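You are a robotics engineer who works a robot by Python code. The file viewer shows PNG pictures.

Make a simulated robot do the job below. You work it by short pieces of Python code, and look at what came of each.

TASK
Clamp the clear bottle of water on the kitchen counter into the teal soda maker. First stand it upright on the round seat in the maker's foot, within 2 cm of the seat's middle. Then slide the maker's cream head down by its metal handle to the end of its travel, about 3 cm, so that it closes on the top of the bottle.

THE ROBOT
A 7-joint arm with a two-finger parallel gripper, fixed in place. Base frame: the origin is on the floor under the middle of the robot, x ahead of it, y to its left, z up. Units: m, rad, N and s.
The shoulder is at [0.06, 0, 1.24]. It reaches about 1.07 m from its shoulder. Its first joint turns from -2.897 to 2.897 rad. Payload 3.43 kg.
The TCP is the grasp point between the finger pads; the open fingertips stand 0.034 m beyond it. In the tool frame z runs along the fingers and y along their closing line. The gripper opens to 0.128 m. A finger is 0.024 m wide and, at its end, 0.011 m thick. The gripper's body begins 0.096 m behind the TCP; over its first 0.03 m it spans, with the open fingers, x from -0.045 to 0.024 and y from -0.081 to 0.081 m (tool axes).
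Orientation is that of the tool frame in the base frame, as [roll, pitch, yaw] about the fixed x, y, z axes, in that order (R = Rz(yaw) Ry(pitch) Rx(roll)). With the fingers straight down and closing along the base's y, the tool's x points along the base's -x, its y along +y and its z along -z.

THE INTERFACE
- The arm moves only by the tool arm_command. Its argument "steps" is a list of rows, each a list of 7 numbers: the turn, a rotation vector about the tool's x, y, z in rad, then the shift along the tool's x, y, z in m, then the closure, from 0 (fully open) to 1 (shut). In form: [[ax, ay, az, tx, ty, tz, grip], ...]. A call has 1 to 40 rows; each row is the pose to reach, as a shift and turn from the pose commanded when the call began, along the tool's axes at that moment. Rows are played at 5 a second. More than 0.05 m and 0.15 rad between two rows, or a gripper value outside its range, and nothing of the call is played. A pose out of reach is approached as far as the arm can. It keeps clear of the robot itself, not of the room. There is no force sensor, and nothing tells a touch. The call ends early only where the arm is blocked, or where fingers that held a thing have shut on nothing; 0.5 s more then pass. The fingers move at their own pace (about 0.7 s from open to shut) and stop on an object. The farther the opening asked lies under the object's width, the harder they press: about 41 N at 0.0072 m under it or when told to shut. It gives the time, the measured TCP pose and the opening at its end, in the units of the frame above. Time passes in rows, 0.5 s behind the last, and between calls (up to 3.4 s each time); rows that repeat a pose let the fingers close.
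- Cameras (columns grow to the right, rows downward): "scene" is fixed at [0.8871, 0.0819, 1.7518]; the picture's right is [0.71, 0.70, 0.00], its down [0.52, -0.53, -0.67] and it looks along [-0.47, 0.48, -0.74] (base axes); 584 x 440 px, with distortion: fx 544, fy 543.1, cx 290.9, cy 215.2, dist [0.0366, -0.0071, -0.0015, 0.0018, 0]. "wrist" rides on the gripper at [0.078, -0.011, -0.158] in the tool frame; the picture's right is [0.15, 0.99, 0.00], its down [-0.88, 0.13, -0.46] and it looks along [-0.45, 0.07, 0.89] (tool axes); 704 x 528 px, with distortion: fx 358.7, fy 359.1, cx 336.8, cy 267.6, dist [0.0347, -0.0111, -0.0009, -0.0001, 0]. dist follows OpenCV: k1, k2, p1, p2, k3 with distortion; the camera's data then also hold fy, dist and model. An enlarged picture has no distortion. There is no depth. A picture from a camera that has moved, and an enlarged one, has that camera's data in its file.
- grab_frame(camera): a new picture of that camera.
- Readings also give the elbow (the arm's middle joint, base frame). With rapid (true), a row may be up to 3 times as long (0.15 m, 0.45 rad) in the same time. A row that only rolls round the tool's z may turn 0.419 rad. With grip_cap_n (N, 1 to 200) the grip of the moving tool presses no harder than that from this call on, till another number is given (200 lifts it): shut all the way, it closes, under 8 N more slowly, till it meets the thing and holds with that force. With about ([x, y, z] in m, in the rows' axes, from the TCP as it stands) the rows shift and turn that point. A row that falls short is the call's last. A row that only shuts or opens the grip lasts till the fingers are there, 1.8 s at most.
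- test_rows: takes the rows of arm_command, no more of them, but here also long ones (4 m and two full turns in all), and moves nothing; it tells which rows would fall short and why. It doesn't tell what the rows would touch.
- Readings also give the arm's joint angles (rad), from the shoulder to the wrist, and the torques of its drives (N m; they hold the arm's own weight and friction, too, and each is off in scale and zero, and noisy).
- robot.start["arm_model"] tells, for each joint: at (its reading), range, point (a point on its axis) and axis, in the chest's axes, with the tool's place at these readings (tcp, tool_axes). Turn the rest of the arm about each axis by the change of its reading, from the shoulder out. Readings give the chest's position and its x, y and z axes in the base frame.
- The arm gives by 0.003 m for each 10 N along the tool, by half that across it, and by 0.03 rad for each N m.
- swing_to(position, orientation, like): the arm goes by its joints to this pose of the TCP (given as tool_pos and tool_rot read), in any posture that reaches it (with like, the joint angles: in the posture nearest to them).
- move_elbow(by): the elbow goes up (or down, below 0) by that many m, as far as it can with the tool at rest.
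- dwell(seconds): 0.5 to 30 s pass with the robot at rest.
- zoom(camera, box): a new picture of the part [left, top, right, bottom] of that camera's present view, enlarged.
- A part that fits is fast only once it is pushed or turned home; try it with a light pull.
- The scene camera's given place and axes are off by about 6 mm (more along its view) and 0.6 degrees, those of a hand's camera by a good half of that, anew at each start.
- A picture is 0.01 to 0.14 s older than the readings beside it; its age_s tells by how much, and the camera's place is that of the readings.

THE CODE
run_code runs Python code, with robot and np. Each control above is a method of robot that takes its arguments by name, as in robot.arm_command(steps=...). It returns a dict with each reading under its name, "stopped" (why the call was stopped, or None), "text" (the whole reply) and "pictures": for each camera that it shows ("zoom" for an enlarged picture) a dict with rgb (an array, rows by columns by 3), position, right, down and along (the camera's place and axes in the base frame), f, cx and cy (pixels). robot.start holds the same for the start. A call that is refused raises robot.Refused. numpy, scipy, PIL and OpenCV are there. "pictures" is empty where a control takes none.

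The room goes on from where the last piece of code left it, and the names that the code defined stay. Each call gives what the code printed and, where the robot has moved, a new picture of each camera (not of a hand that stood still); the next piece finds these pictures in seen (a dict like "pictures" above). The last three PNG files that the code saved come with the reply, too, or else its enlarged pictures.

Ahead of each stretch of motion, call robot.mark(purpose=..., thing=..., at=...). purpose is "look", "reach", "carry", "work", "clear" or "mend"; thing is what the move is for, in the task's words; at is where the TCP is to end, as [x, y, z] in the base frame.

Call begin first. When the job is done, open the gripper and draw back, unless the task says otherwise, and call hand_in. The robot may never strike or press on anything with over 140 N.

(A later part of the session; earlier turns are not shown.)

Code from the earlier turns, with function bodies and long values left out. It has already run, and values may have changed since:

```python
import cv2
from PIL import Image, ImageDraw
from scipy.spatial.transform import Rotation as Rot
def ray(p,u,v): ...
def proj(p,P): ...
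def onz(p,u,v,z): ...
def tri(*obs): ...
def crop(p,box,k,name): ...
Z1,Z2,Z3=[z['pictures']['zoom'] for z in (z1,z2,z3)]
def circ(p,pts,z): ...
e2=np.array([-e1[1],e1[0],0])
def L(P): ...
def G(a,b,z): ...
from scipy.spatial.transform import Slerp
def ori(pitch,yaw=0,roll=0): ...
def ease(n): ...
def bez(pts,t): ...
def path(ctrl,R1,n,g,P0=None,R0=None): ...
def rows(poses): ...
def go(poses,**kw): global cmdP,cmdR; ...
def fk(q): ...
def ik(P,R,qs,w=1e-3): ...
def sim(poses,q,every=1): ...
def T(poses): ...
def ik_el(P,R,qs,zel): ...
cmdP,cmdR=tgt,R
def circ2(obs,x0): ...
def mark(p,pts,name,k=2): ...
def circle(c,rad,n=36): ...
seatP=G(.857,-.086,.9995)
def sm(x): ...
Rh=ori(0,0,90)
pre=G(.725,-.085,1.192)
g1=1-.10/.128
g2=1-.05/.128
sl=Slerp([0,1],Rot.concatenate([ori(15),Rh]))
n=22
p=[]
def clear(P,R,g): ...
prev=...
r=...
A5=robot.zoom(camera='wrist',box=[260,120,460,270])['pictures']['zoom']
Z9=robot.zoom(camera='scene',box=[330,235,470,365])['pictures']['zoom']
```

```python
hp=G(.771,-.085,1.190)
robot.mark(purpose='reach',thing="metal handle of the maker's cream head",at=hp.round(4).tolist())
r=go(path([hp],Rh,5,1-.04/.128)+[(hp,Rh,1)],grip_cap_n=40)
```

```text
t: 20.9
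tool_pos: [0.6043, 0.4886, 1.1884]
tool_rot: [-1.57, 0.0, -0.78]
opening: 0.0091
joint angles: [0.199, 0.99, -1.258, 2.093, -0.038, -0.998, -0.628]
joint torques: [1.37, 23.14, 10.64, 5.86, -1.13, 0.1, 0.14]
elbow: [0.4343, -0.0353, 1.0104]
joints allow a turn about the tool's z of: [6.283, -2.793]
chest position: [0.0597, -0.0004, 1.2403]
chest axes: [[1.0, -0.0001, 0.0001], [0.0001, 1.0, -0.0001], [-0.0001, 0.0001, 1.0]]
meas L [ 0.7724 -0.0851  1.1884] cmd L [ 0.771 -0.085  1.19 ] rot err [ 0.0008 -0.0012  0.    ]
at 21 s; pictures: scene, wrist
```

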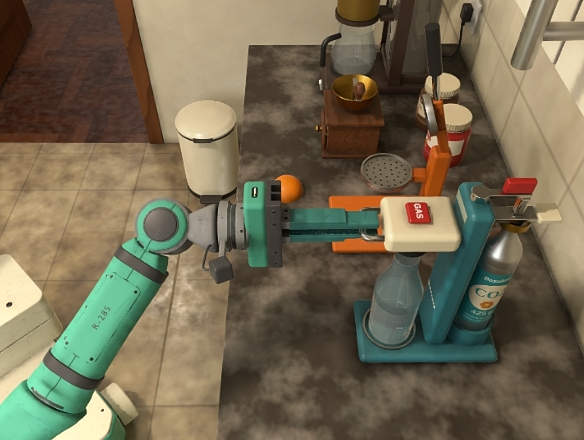

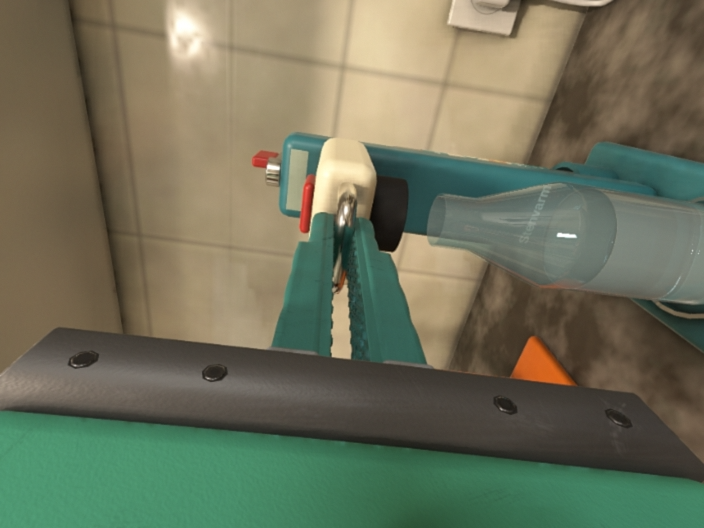

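```python
W5=seen['wrist'];r_up=r
dp=G(.771,-.085,1.158)
robot.mark(purpose='work',thing="metal handle of the maker's cream head",at=dp.round(4).tolist())
r=go(path([dp],Rh,8,1))
def jac(q):
    return np.stack([(fk(q+1e-5*np.eye(7)[i])[0]-fk(q)[0])/1e-5 for i in range(7)],1)
print(jac(np.array(r['joint angles']))[2].round(3))
A6=robot.zoom(camera='wrist',box=[220,110,480,305])['pictures']['zoom']
Z10=robot.zoom(camera='scene',box=[340,170,480,270])['pictures']['zoom']
```

```text
t: 22.7
tool_pos: [0.6038, 0.4881, 1.1627]
tool_rot: [-1.565, 0.0, -0.781]
opening: 0.0091
joint angles: [0.216, 0.935, -1.292, 2.079, -0.093, -0.953, -0.63]
joint torques: [3.38, 18.15, 6.11, 3.47, 0.18, -1.58, 0.13]
elbow: [0.4182, -0.0357, 0.9926]
joints allow a turn about the tool's z of: [6.283, -2.967]
chest position: [0.0596, -0.0004, 1.2404]
chest axes: [[1.0, -0.0002, 0.0002], [0.0002, 1.0, -0.0001], [-0.0002, 0.0001, 1.0]]
meas L [ 0.7717 -0.0851  1.1627] cmd L [ 0.771 -0.085  1.158] rot err [ 0.0058 -0.0002  0.    ]
[-0.     0.426  0.478  0.336 -0.165  0.148  0.   ]
at 23 s; pictures: scene, wrist, 051_zoom.png, 052_zoom.png
```

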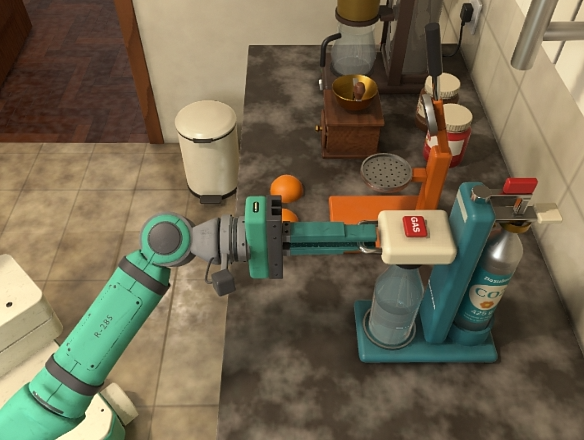

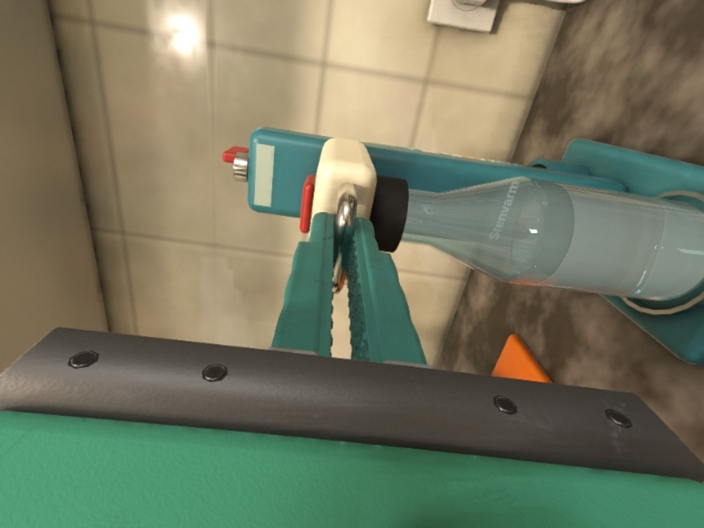

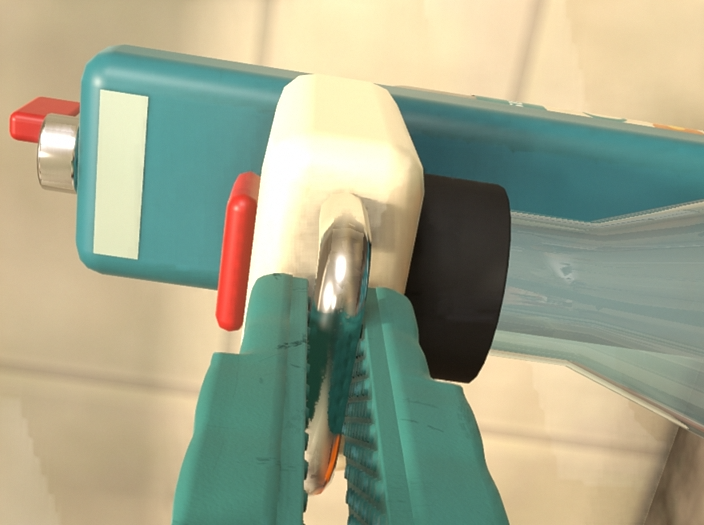

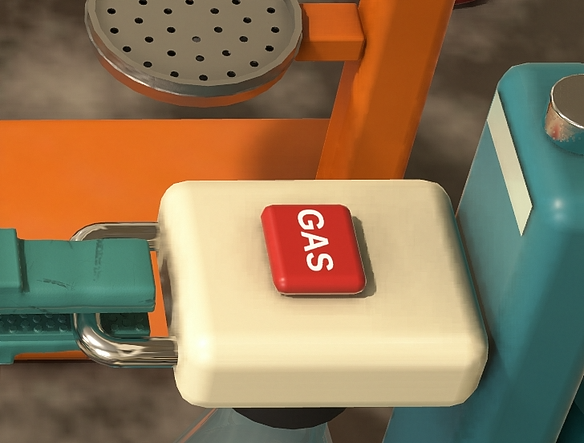

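```python
def gas(p):
    im=p['rgb'].astype(int);m=((im[...,0]>130)&(im[...,1]<62)&(im[...,2]>im[...,1]-18)&(im[...,2]<70)).astype(np.uint8)
    m[:120]=0;m[:,:220]=0;m[:,420:]=0
    c=max(cv2.findContours(m,cv2.RETR_EXTERNAL,cv2.CHAIN_APPROX_NONE)[0],key=cv2.contourArea);M=cv2.moments(cv2.convexHull(c))
    o,d=ray(p,M['m10']/M['m00'],M['m01']/M['m00']);t=(-.0855-o@e2)/(d@e2);return L(o+t*d).round(4)
print(gas(Z3),gas(Z10))
dp=G(.771,-.085,1.150)
robot.mark(purpose='work',thing="metal handle of the maker's cream head",at=dp.round(4).tolist())
r=go(path([dp],Rh,3,1))
Z11=robot.zoom(camera='scene',box=[340,170,480,270])['pictures']['zoom'];print(gas(Z11))
```

```text
[ 0.8584 -0.0855  1.2147] [ 0.859  -0.0855  1.1844]
t: 23.5
tool_pos: [0.6039, 0.4881, 1.1624]
tool_rot: [-1.549, -0.001, -0.778]
opening: 0.0091
joint angles: [0.218, 0.923, -1.292, 2.077, -0.115, -0.934, -0.627]
joint torques: [4.06, 10.05, -2.88, -2.46, 3.49, -4.73, 0.11]
elbow: [0.4116, -0.0352, 0.9859]
joints allow a turn about the tool's z of: [6.283, -3.142]
chest position: [0.0595, -0.0006, 1.2404]
chest axes: [[1.0, -0.0001, 0.0003], [0.0001, 1.0, 0.0001], [-0.0003, -0.0001, 1.0]]
meas L [ 0.7718 -0.0852  1.1624] cmd L [ 0.771 -0.085  1.15 ] rot err [ 0.0218 -0.0032 -0.001 ]
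[ 0.8588 -0.0855  1.1843]
at 24 s; pictures: scene, wrist, 055_zoom.png
```

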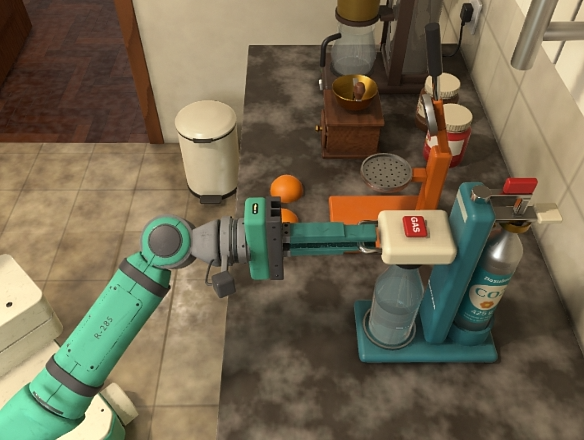

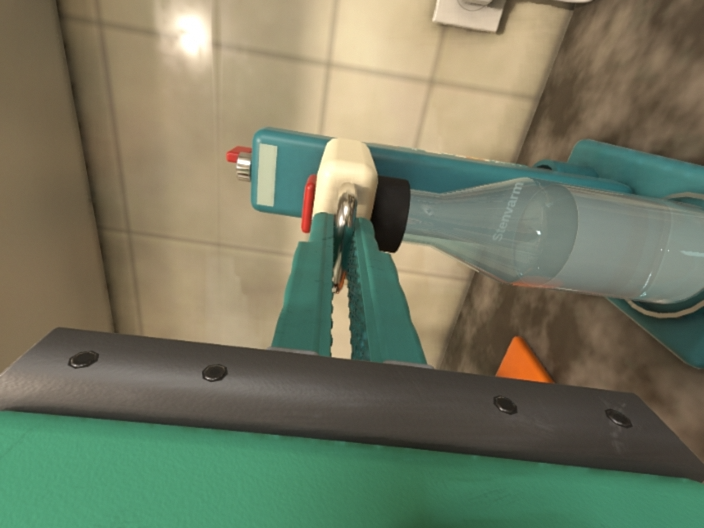

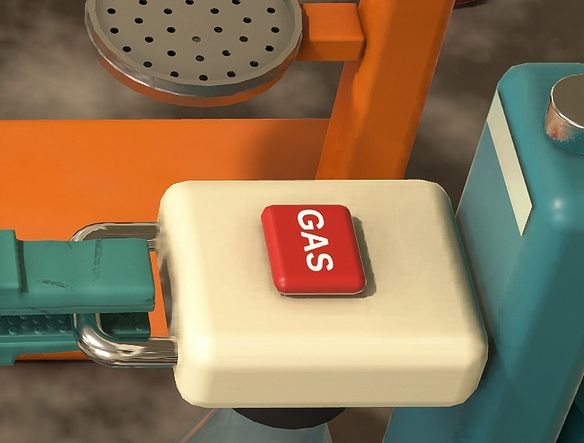

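```python
out=G(.665,-.085,1.16);rel=G(.771,-.085,1.159)
robot.mark(purpose='clear',thing="metal handle of the maker's cream head",at=out.round(4).tolist())
r=go(path([rel],Rh,2,g2))
if r['opening']>.03:
    p=path([out],Rh,8,g2);p=[(P,R,g2*(1-sm((i-1)/5))) for i,(P,R,g) in enumerate(p)]
    r=go(p)
Z12=robot.zoom(camera='scene',box=[340,170,480,270])['pictures']['zoom'];print(gas(Z12))
A7=robot.zoom(camera='wrist',box=[250,40,690,320])['pictures']['zoom']
Z13=robot.zoom(camera='scene',box=[330,235,470,365])['pictures']['zoom']
```

```text
t: 24.7
tool_pos: [0.604, 0.4879, 1.1593]
tool_rot: [-1.573, 0.0, -0.781]
opening: 0.0503
joint angles: [0.22, 0.932, -1.293, 2.08, -0.087, -0.956, -0.634]
joint torques: [0.31, 23.19, 9.81, 7.46, -0.87, 0.62, 0.05]
elbow: [0.4159, -0.0404, 0.9903]
joints allow a turn about the tool's z of: [6.283, -2.967]
chest position: [0.0595, -0.0004, 1.2403]
chest axes: [[1.0, 0.0005, 0.0001], [-0.0005, 1.0, 0.0], [-0.0001, 0.0, 1.0]]
meas L [ 0.7717 -0.0854  1.1593] cmd L [ 0.771 -0.085  1.159] rot err [-0.0022 -0.0002 -0.    ]
t: 26.5
tool_pos: [0.5281, 0.4128, 1.1608]
tool_rot: [-1.569, 0.0, -0.778]
opening: 0.1281
joint angles: [0.41, 0.852, -1.407, 2.381, -0.093, -1.086, -0.688]
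joint torques: [-0.11, 18.94, 8.41, 6.85, -0.9, 0.59, 0.11]
elbow: [0.3783, -0.0936, 0.9609]
joints allow a turn about the tool's z of: [4.538, -2.967]
chest position: [0.0597, -0.0005, 1.2403]
chest axes: [[1.0, 0.0002, 0.0001], [-0.0002, 1.0, 0.0], [-0.0001, 0.0, 1.0]]
meas L [ 0.665  -0.0844  1.1608] cmd L [ 0.665 -0.085  1.16 ] rot err [ 0.0018 -0.0032  0.    ]
[ 0.8588 -0.0855  1.1843]
at 27 s; pictures: scene, wrist, 059_zoom.png, 060_zoom.png, 061_zoom.png
```

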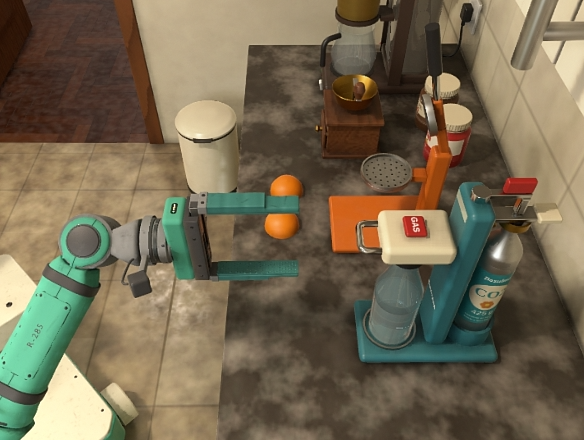

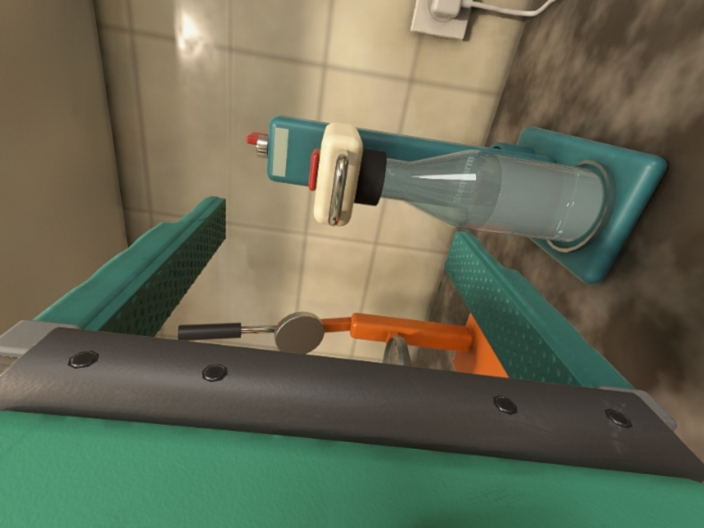

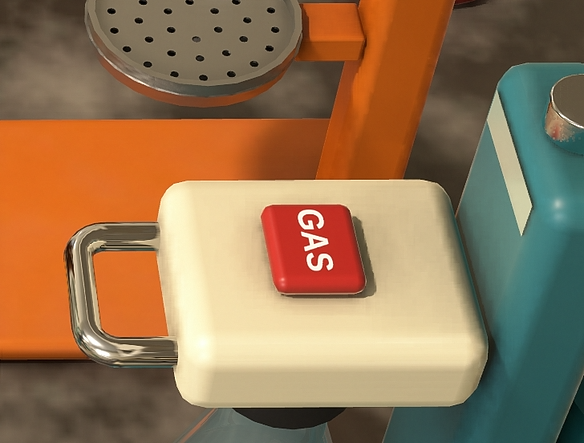

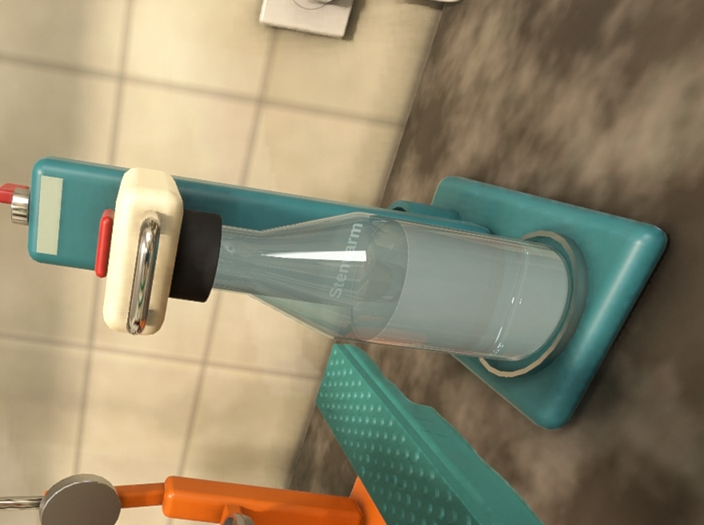

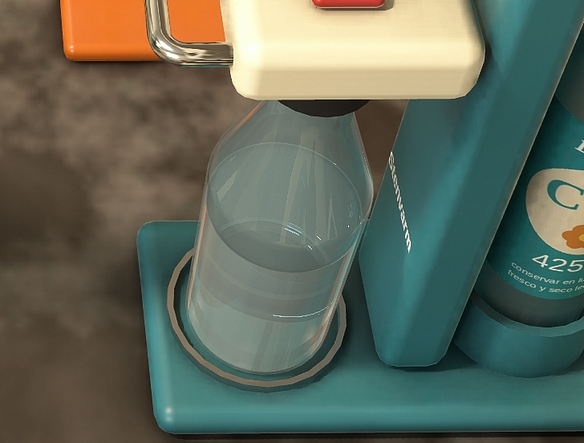

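Request:
hand_in()

```text
Handed in.
```

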